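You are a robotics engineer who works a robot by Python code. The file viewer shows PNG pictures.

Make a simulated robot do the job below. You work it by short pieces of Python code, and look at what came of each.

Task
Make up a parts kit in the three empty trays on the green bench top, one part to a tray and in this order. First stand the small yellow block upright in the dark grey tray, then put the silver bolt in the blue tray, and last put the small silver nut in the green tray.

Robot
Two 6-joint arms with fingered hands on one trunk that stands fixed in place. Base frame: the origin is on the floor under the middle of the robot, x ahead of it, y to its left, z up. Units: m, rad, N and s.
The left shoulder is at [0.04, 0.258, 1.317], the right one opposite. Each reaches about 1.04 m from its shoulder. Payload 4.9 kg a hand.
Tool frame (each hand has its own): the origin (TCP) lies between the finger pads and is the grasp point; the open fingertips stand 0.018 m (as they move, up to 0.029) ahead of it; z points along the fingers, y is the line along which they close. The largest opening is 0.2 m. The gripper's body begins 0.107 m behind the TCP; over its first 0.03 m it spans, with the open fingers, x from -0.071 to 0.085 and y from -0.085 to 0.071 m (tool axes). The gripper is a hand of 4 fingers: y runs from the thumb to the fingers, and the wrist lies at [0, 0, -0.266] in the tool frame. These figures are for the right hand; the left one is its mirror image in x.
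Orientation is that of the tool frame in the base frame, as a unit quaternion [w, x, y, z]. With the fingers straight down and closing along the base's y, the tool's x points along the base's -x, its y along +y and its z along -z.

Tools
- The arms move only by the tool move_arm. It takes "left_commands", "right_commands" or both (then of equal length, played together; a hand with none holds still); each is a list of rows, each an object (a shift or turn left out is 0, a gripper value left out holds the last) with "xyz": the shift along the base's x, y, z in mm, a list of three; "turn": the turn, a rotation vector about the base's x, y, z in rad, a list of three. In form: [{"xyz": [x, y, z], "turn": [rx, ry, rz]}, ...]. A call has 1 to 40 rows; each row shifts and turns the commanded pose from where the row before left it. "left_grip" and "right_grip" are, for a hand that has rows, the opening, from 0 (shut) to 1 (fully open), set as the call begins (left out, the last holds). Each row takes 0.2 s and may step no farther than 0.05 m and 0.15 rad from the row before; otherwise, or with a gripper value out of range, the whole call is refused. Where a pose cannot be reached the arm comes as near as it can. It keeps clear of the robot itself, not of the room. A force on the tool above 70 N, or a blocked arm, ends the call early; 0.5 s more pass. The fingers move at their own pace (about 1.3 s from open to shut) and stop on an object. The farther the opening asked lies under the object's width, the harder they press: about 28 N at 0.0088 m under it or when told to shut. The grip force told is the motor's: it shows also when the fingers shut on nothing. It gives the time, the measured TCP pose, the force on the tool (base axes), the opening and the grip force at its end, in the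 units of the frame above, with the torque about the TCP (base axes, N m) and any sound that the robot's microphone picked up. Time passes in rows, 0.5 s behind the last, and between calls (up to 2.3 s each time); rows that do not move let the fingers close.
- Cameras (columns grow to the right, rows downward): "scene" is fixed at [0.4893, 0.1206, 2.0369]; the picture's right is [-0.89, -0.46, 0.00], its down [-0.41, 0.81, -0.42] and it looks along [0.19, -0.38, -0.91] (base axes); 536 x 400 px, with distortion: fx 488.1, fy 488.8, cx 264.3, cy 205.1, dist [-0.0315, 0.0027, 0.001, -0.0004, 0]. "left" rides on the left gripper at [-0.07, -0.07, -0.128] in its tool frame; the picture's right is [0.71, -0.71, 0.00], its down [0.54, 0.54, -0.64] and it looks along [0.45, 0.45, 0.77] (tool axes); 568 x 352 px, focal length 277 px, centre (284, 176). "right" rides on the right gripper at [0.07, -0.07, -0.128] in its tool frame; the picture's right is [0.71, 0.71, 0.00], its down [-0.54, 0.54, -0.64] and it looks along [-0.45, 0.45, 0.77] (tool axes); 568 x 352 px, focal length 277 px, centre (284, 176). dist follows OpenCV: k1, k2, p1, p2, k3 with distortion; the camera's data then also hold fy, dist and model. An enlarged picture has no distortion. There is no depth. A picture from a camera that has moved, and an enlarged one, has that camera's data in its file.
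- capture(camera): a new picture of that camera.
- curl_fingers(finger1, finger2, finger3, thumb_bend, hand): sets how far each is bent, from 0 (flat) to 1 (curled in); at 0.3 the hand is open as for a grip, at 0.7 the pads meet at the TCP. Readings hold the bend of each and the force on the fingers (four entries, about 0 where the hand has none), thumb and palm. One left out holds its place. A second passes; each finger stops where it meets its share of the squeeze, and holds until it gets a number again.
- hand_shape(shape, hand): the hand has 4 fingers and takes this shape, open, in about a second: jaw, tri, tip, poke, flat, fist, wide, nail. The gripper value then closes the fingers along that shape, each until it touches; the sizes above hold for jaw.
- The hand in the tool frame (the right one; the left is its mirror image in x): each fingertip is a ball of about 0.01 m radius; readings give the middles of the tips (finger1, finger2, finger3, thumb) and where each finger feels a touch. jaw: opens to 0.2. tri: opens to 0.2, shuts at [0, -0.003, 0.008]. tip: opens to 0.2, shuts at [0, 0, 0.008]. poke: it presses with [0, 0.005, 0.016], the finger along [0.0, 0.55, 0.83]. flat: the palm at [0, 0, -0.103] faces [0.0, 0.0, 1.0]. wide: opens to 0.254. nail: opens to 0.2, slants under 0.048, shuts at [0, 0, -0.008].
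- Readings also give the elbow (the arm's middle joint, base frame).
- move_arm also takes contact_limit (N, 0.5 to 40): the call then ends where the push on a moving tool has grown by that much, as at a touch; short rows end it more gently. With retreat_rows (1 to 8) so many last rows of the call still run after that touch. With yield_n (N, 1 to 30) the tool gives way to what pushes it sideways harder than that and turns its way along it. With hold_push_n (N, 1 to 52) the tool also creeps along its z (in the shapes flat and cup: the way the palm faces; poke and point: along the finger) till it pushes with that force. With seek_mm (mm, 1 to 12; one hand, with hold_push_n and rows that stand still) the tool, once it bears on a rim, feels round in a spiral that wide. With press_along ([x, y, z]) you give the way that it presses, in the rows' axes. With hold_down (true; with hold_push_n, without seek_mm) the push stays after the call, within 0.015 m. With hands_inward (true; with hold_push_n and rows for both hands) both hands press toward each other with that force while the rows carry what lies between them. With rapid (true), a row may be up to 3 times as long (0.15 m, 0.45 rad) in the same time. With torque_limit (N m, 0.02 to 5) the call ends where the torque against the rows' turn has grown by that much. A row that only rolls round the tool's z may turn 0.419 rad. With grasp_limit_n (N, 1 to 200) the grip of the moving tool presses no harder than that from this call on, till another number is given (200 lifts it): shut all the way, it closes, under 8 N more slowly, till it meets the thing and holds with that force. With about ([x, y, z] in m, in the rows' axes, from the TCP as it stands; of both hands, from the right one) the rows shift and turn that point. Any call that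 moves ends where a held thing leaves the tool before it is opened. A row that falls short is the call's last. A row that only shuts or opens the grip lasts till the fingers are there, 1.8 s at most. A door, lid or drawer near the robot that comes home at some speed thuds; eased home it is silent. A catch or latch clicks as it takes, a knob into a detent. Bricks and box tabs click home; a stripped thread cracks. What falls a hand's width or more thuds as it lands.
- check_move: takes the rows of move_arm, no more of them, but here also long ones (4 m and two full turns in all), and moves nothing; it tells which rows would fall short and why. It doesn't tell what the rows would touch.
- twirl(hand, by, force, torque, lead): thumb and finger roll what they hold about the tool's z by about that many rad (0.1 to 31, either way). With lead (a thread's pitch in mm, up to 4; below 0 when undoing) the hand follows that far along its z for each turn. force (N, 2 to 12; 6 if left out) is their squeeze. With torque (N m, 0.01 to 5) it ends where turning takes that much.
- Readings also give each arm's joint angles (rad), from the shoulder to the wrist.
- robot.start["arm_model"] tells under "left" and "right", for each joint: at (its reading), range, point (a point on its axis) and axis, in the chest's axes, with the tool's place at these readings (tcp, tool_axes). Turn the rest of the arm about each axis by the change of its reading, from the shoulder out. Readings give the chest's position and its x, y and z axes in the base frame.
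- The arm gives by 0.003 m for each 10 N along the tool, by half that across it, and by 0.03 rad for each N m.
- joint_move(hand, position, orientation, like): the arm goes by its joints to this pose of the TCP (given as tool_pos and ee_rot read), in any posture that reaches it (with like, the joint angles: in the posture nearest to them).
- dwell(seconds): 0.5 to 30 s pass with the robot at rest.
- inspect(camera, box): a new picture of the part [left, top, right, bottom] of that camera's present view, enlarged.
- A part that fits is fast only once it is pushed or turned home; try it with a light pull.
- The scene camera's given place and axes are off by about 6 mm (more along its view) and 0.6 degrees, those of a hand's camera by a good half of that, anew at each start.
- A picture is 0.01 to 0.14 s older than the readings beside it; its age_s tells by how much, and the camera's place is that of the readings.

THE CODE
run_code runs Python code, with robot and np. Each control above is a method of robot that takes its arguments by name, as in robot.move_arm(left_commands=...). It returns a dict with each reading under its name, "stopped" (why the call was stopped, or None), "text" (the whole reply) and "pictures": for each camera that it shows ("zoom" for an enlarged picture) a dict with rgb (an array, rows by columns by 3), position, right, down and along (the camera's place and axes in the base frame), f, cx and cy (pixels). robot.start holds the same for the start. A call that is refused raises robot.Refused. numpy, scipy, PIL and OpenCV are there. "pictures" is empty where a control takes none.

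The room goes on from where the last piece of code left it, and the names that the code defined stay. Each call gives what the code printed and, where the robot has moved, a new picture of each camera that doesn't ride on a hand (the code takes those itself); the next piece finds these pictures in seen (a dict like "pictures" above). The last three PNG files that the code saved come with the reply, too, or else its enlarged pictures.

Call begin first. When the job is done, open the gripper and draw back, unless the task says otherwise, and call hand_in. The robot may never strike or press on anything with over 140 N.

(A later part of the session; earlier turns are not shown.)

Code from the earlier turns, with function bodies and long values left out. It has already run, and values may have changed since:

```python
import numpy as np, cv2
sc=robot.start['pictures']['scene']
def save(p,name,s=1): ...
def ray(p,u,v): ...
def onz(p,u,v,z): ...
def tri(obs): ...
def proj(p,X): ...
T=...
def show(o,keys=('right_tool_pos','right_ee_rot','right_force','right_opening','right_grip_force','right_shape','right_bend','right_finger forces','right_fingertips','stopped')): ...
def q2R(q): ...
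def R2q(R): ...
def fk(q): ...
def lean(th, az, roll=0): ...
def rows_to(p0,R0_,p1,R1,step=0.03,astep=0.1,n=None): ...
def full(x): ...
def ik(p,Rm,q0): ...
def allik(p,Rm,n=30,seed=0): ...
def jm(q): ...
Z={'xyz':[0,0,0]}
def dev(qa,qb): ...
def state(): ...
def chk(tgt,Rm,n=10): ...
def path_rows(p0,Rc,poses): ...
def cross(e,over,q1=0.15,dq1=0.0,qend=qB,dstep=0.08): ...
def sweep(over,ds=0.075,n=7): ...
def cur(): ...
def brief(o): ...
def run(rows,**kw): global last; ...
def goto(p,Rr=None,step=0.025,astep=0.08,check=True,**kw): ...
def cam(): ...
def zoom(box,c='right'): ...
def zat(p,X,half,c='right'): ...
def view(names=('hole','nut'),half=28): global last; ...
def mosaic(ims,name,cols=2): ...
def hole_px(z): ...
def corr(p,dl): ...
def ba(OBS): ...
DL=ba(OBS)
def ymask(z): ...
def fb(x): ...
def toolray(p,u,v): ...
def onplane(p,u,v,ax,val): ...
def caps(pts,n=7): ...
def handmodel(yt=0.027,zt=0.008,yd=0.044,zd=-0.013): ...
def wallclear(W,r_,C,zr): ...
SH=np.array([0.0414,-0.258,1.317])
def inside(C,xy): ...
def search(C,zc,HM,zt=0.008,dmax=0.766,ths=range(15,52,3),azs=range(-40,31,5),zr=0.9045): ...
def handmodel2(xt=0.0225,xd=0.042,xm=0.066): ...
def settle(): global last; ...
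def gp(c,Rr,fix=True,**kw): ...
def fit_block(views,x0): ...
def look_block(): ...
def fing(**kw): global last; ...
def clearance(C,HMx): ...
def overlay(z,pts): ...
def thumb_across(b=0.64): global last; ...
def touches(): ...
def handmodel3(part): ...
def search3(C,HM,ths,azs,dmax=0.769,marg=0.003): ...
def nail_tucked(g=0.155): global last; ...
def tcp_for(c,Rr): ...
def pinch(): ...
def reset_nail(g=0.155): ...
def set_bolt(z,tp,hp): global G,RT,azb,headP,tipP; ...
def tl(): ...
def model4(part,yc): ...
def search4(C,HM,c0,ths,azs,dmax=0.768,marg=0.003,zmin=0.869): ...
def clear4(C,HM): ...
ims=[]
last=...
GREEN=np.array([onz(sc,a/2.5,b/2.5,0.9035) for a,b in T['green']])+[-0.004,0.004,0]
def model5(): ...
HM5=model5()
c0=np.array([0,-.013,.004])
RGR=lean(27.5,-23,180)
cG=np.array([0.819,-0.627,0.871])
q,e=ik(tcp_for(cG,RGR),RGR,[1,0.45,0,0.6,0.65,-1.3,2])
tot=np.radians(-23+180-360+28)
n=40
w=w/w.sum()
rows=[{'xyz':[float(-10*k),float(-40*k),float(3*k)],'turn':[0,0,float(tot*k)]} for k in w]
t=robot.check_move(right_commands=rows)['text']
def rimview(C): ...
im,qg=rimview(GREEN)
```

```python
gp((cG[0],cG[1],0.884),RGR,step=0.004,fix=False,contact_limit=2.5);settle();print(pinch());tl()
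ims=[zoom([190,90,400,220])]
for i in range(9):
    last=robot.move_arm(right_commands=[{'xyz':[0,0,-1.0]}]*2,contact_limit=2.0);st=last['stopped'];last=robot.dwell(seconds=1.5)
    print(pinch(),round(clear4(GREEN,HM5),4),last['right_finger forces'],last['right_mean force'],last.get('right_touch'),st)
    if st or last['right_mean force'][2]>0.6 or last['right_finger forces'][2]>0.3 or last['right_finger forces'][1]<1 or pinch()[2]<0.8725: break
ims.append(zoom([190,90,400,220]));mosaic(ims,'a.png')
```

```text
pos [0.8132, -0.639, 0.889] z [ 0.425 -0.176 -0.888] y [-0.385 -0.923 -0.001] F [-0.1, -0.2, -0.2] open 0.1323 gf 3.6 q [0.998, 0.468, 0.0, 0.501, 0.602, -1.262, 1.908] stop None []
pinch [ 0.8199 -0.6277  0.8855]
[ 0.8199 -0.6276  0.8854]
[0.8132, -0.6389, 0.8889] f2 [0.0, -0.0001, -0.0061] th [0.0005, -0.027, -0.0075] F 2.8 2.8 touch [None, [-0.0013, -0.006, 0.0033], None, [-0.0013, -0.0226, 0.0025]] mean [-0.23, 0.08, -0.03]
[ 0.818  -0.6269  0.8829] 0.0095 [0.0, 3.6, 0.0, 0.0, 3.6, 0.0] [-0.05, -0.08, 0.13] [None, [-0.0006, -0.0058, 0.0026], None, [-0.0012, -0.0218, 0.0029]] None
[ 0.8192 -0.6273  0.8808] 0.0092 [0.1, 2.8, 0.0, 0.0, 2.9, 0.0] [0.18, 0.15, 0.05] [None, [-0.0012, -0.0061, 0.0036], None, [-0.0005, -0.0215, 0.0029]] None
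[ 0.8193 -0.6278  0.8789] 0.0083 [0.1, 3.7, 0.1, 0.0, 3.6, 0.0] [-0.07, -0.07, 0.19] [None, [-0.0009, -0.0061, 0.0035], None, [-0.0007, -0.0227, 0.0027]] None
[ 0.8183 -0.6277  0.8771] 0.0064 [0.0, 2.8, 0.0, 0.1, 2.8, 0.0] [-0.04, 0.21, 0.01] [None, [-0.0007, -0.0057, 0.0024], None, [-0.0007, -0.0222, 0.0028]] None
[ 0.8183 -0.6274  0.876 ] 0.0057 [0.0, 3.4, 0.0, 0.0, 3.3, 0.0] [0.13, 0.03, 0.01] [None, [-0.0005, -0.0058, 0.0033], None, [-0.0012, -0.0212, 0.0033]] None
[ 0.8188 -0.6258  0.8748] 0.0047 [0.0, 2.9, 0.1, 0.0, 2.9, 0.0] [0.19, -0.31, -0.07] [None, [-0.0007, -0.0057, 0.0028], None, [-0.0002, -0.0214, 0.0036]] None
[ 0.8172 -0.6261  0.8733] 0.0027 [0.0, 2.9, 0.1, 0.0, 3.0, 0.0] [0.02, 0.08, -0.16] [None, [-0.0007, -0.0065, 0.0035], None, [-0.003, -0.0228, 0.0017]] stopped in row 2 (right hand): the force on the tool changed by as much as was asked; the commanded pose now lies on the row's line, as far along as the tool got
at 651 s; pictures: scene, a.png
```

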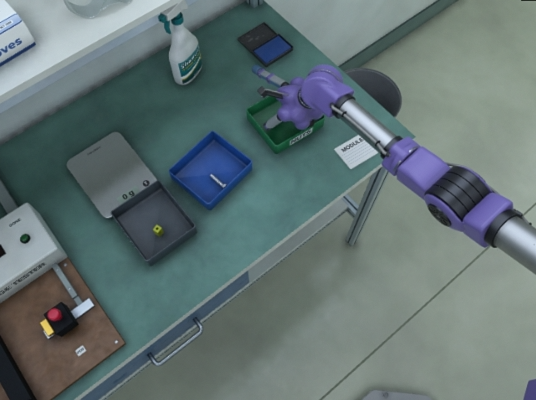

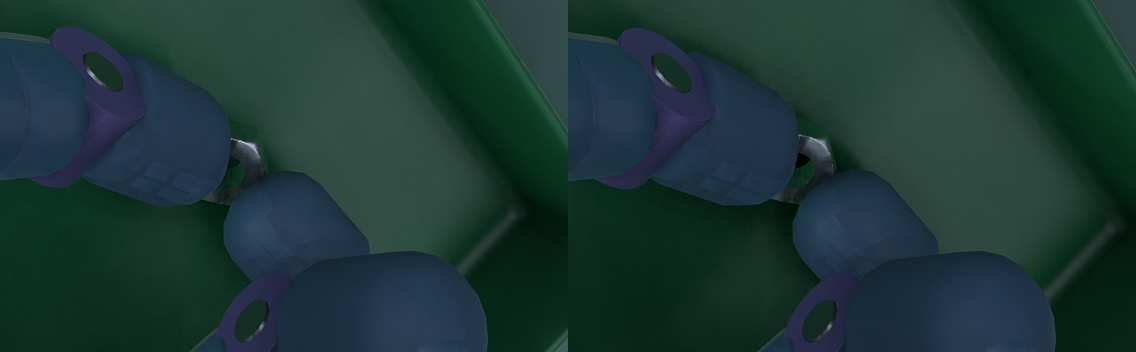

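```python
last=robot.curl_fingers(finger2=0.67,hand='right');tl();print(last['stopped'])
run([{'xyz':[0,0,3]}]*3);settle();tl();a=zoom([190,90,400,220])
run([{'xyz':[0,0,10]}]*6);settle();b=zoom([170,30,400,172])
mosaic([a,b],'a.png')
```

```text
[0.8127, -0.6379, 0.8798] f2 [-0.0004, 0.0138, 0.0039] th [-0.0004, -0.0272, -0.0071] F 5.1 0.0 touch [None, [-0.0046, 0.01, 0.0156], None, None] mean [0.09, 0.69, 2.1]
None
pos [0.8135, -0.6385, 0.8848] z [ 0.424 -0.178 -0.888] y [-0.386 -0.923  0.001] F [0.6, 0.2, -0.4] open 0.1325 gf 0.1 q [1.009, 0.466, 0.0, 0.473, 0.592, -1.239, 1.897] stop None []
[0.8137, -0.6384, 0.885] f2 [0.0002, 0.0181, 0.0084] th [-0.0004, -0.0272, -0.0071] F 0.0 0.1 touch None mean [-0.39, 0.41, 0.16]
pos [0.8122, -0.6372, 0.9458] z [ 0.426 -0.179 -0.887] y [-0.388 -0.922  0.   ] F [0.4, 0.1, -0.5] open 0.1325 gf 0.0 q [0.986, 0.489, 0.0, 0.66, 0.674, -1.442, 1.998] stop None []
at 656 s; pictures: scene, a.png
```

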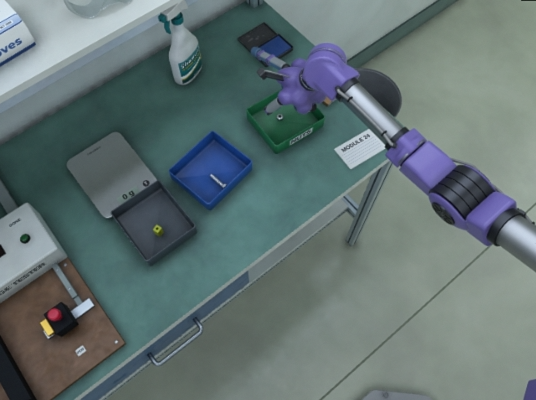

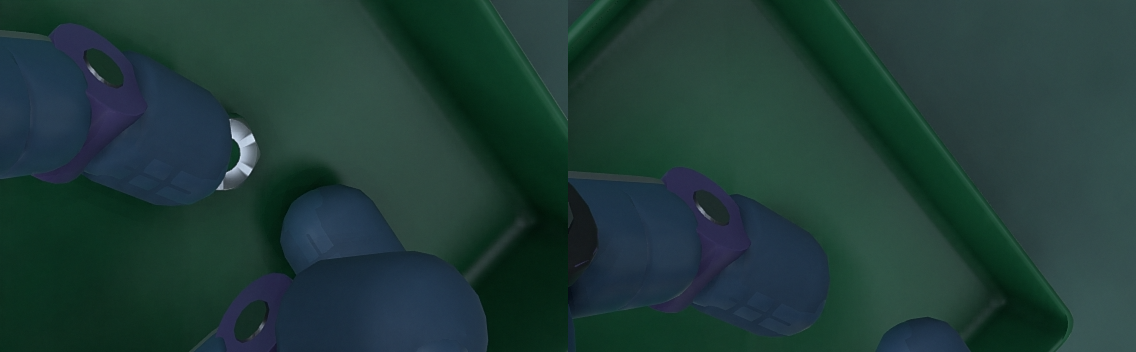

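```python
OFF=np.zeros(3)
gp((0.76,-0.60,1.05),lean(35,-23,180),fix=False)
gp((0.62,-0.62,1.14),lean(50,-25,170),fix=False)
run([Z],grasp_limit_n=200)
robot.hand_shape(shape='jaw',hand='right');run([Z]*3,right_grip=1.0);last=robot.dwell(seconds=3);show(last)
fin=robot.capture(camera='scene')['pictures']['scene']
save(np.hstack([sc['rgb'],fin['rgb']]),'a.png',1.6)
save(zoom([95,70,340,270],'scene'),'b.png',2)
mosaic([zoom([135,212,181,246],'scene'),zoom([192,162,242,199],'scene'),zoom([257,100,303,134],'scene')],'c.png',3)
```

```text
pos [0.7591, -0.6023, 1.049] z [ 0.526 -0.228 -0.819] y [-0.392 -0.92   0.004] F [-0.3, 0.2, 0.7] open 0.1325 gf 0.0 q [0.698, 0.602, 0.0, 1.333, 0.922, -1.775, 2.34] stop None []
pinch [ 0.7591 -0.6023  1.049 ]
Traceback (most recent call last):
  File "code97", line 4, in <module>
    gp((0.62,-0.62,1.14),lean(50,-25,170),fix=False)
    ~~^^^^^^^^^^^^^^^^^^^^^^^^^^^^^^^^^^^^^^^^^^^^^^
  File "code38", line 10, in gp
    settle();o=goto(tcp_for(c,Rr),Rr,**kw)
               ~~~~^^^^^^^^^^^^^^^^^^^^^^^
  File "code25", line 17, in goto
    if 'every row' not in t: raise RuntimeError(t)
                             ^^^^^^^^^^^^^^^^^^^^^
RuntimeError: right hand would fall short: row 7 (row 7: the arm can't take that pose from this posture; short by 0.022 m and 0.035 rad; no clear posture reaches the last pose from here; it does with the tool turned by [-0.175, 0.035, -0.192] rad about the base axes)
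at 659 s; pictures: scene
```

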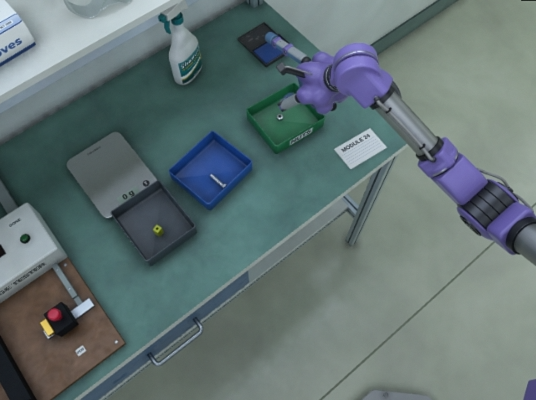

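```python
for tgt,th,az in [((0.64,-0.60,1.12),48,-35),((0.66,-0.58,1.12),48,-30),((0.70,-0.60,1.12),45,-28)]:
    try: gp(tgt,lean(th,az,170),fix=False);break
    except RuntimeError as e: print(e)
run([Z],grasp_limit_n=200)
robot.hand_shape(shape='jaw',hand='right');run([Z]*3,right_grip=1.0);last=robot.dwell(seconds=3);show(last)
fin=robot.capture(camera='scene')['pictures']['scene']
save(np.hstack([sc['rgb'],fin['rgb']]),'a.png',1.6)
save(zoom([95,70,340,270],'scene'),'b.png',2)
mosaic([zoom([135,212,181,246],'scene'),zoom([192,162,242,199],'scene'),zoom([257,100,303,134],'scene')],'c.png',3)
```

```text
pos [0.6407, -0.5978, 1.1211] z [ 0.613 -0.425 -0.666] y [-0.468 -0.874  0.127] F [0.8, -0.3, 0.7] open 0.1325 gf 0.0 q [0.269, 1.035, 0.0, 1.929, 1.04, -1.751, 2.773] stop None []
pinch [ 0.6407 -0.5978  1.1211]
pos [0.6407, -0.5979, 1.121] z [ 0.613 -0.423 -0.667] y [-0.467 -0.875  0.126] F [-0.5, -0.6, -0.6] open 0.1325 gf 0.0 q [0.272, 1.033, 0.0, 1.927, 1.042, -1.754, 2.772] stop None []
pos [0.6406, -0.598, 1.121] z [ 0.613 -0.423 -0.667] y [-0.467 -0.875  0.126] F [-0.1, -0.2, 1.3] open 0.1994 gf 0.0 q [0.272, 1.035, 0.0, 1.927, 1.044, -1.752, 2.772] stop None []
  right_tool_pos [0.6406, -0.598, 1.121]
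  right_ee_rot [0.154, 0.892, -0.197, 0.378]
  right_force [0.5, 0.1, 0.5]
  right_opening 0.1994
  right_grip_force 0.0
  right_shape jaw
  right_bend [0.3, 0.3, 0.3, 0.3]
  right_finger forces [0.0, 0.1, 0.1, 0.1, 0.1, 0.0]
  right_fingertips [[0.1103, 0.0, 0.0082], [0.0002, 0.11, 0.0079], [-0.1103, -0.0001, 0.0076], [-0.0004, -0.1093, 0.0088]]
  stopped None
at 666 s; pictures: scene, a.png, b.png, c.png
```

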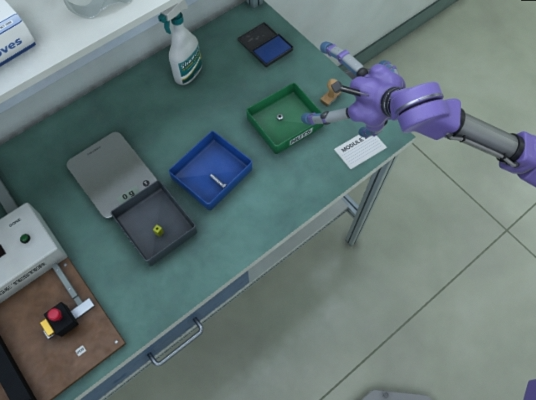

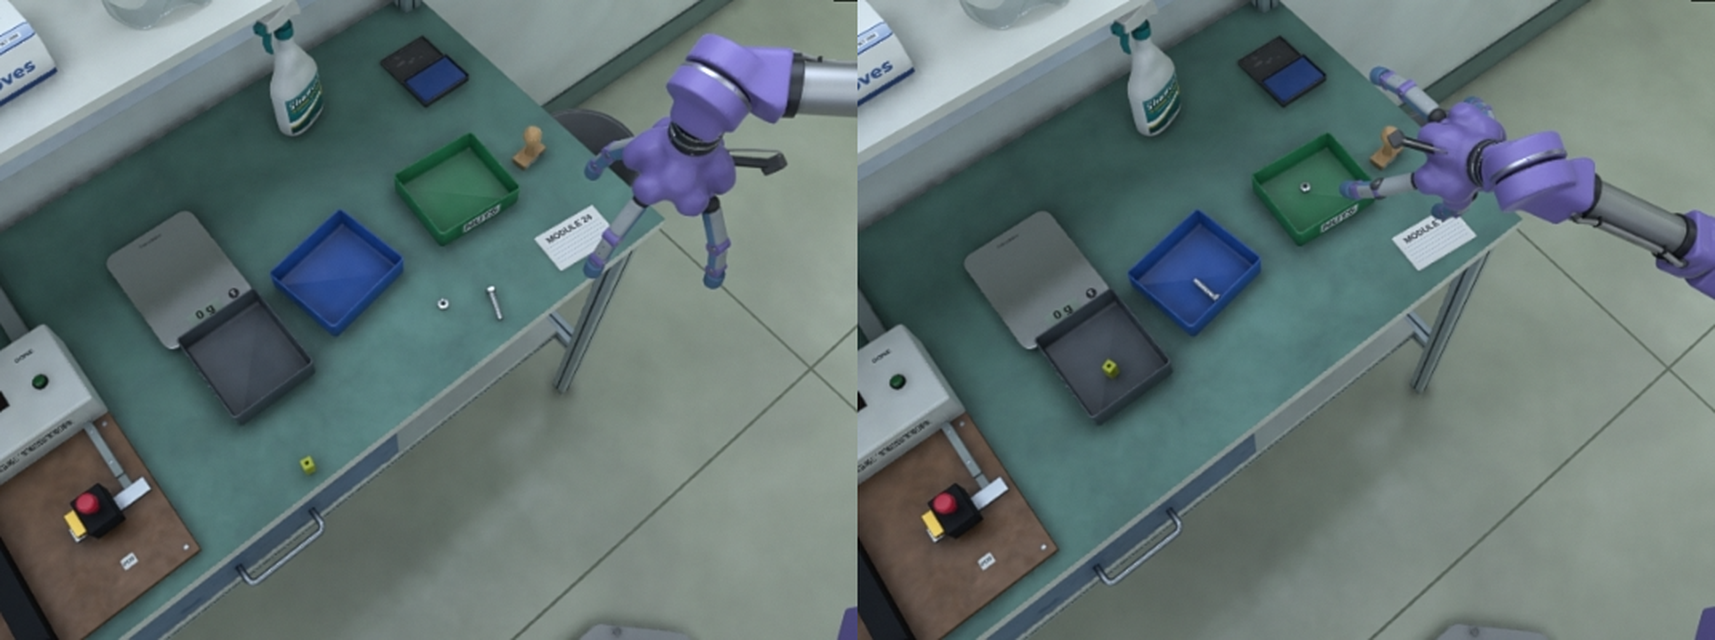

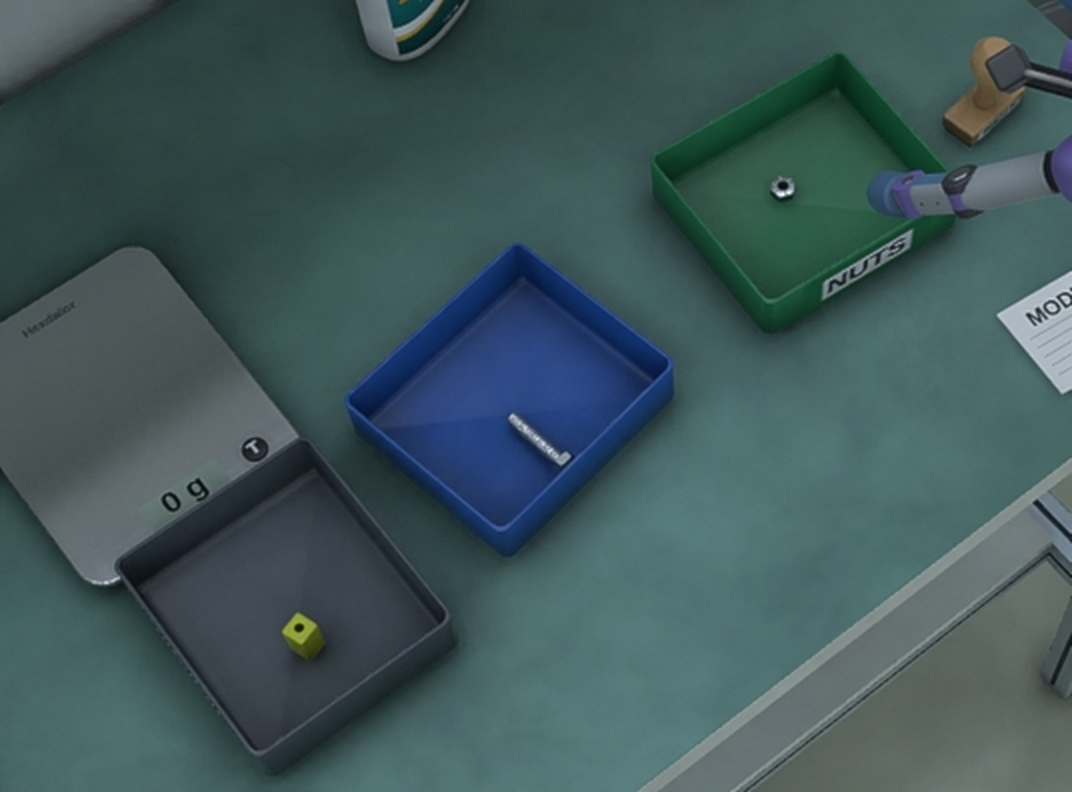

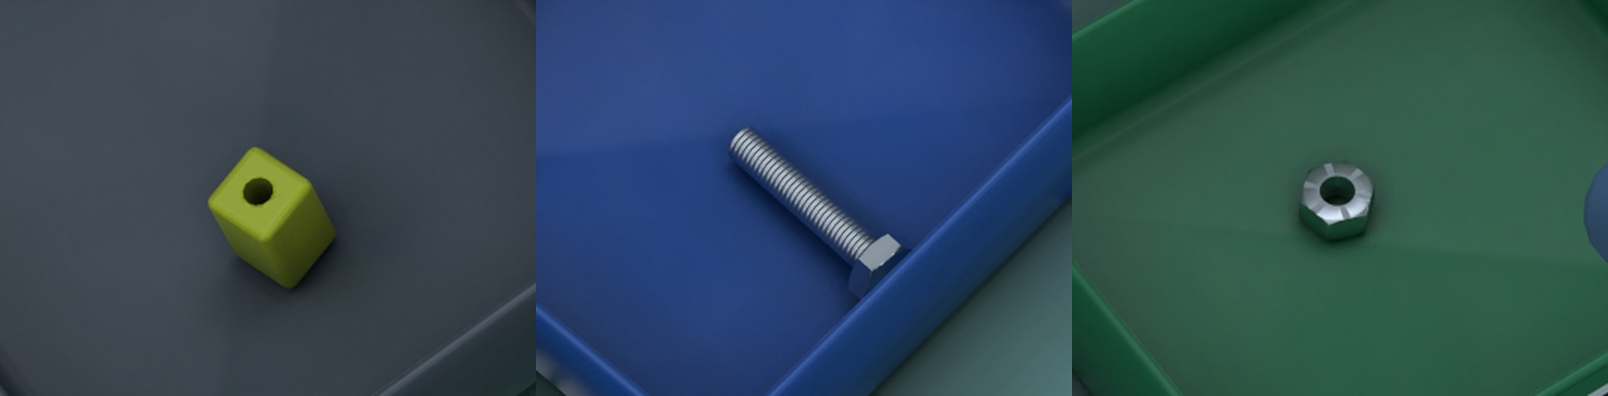

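Request:
hand_in()

```text
Handed in.
```

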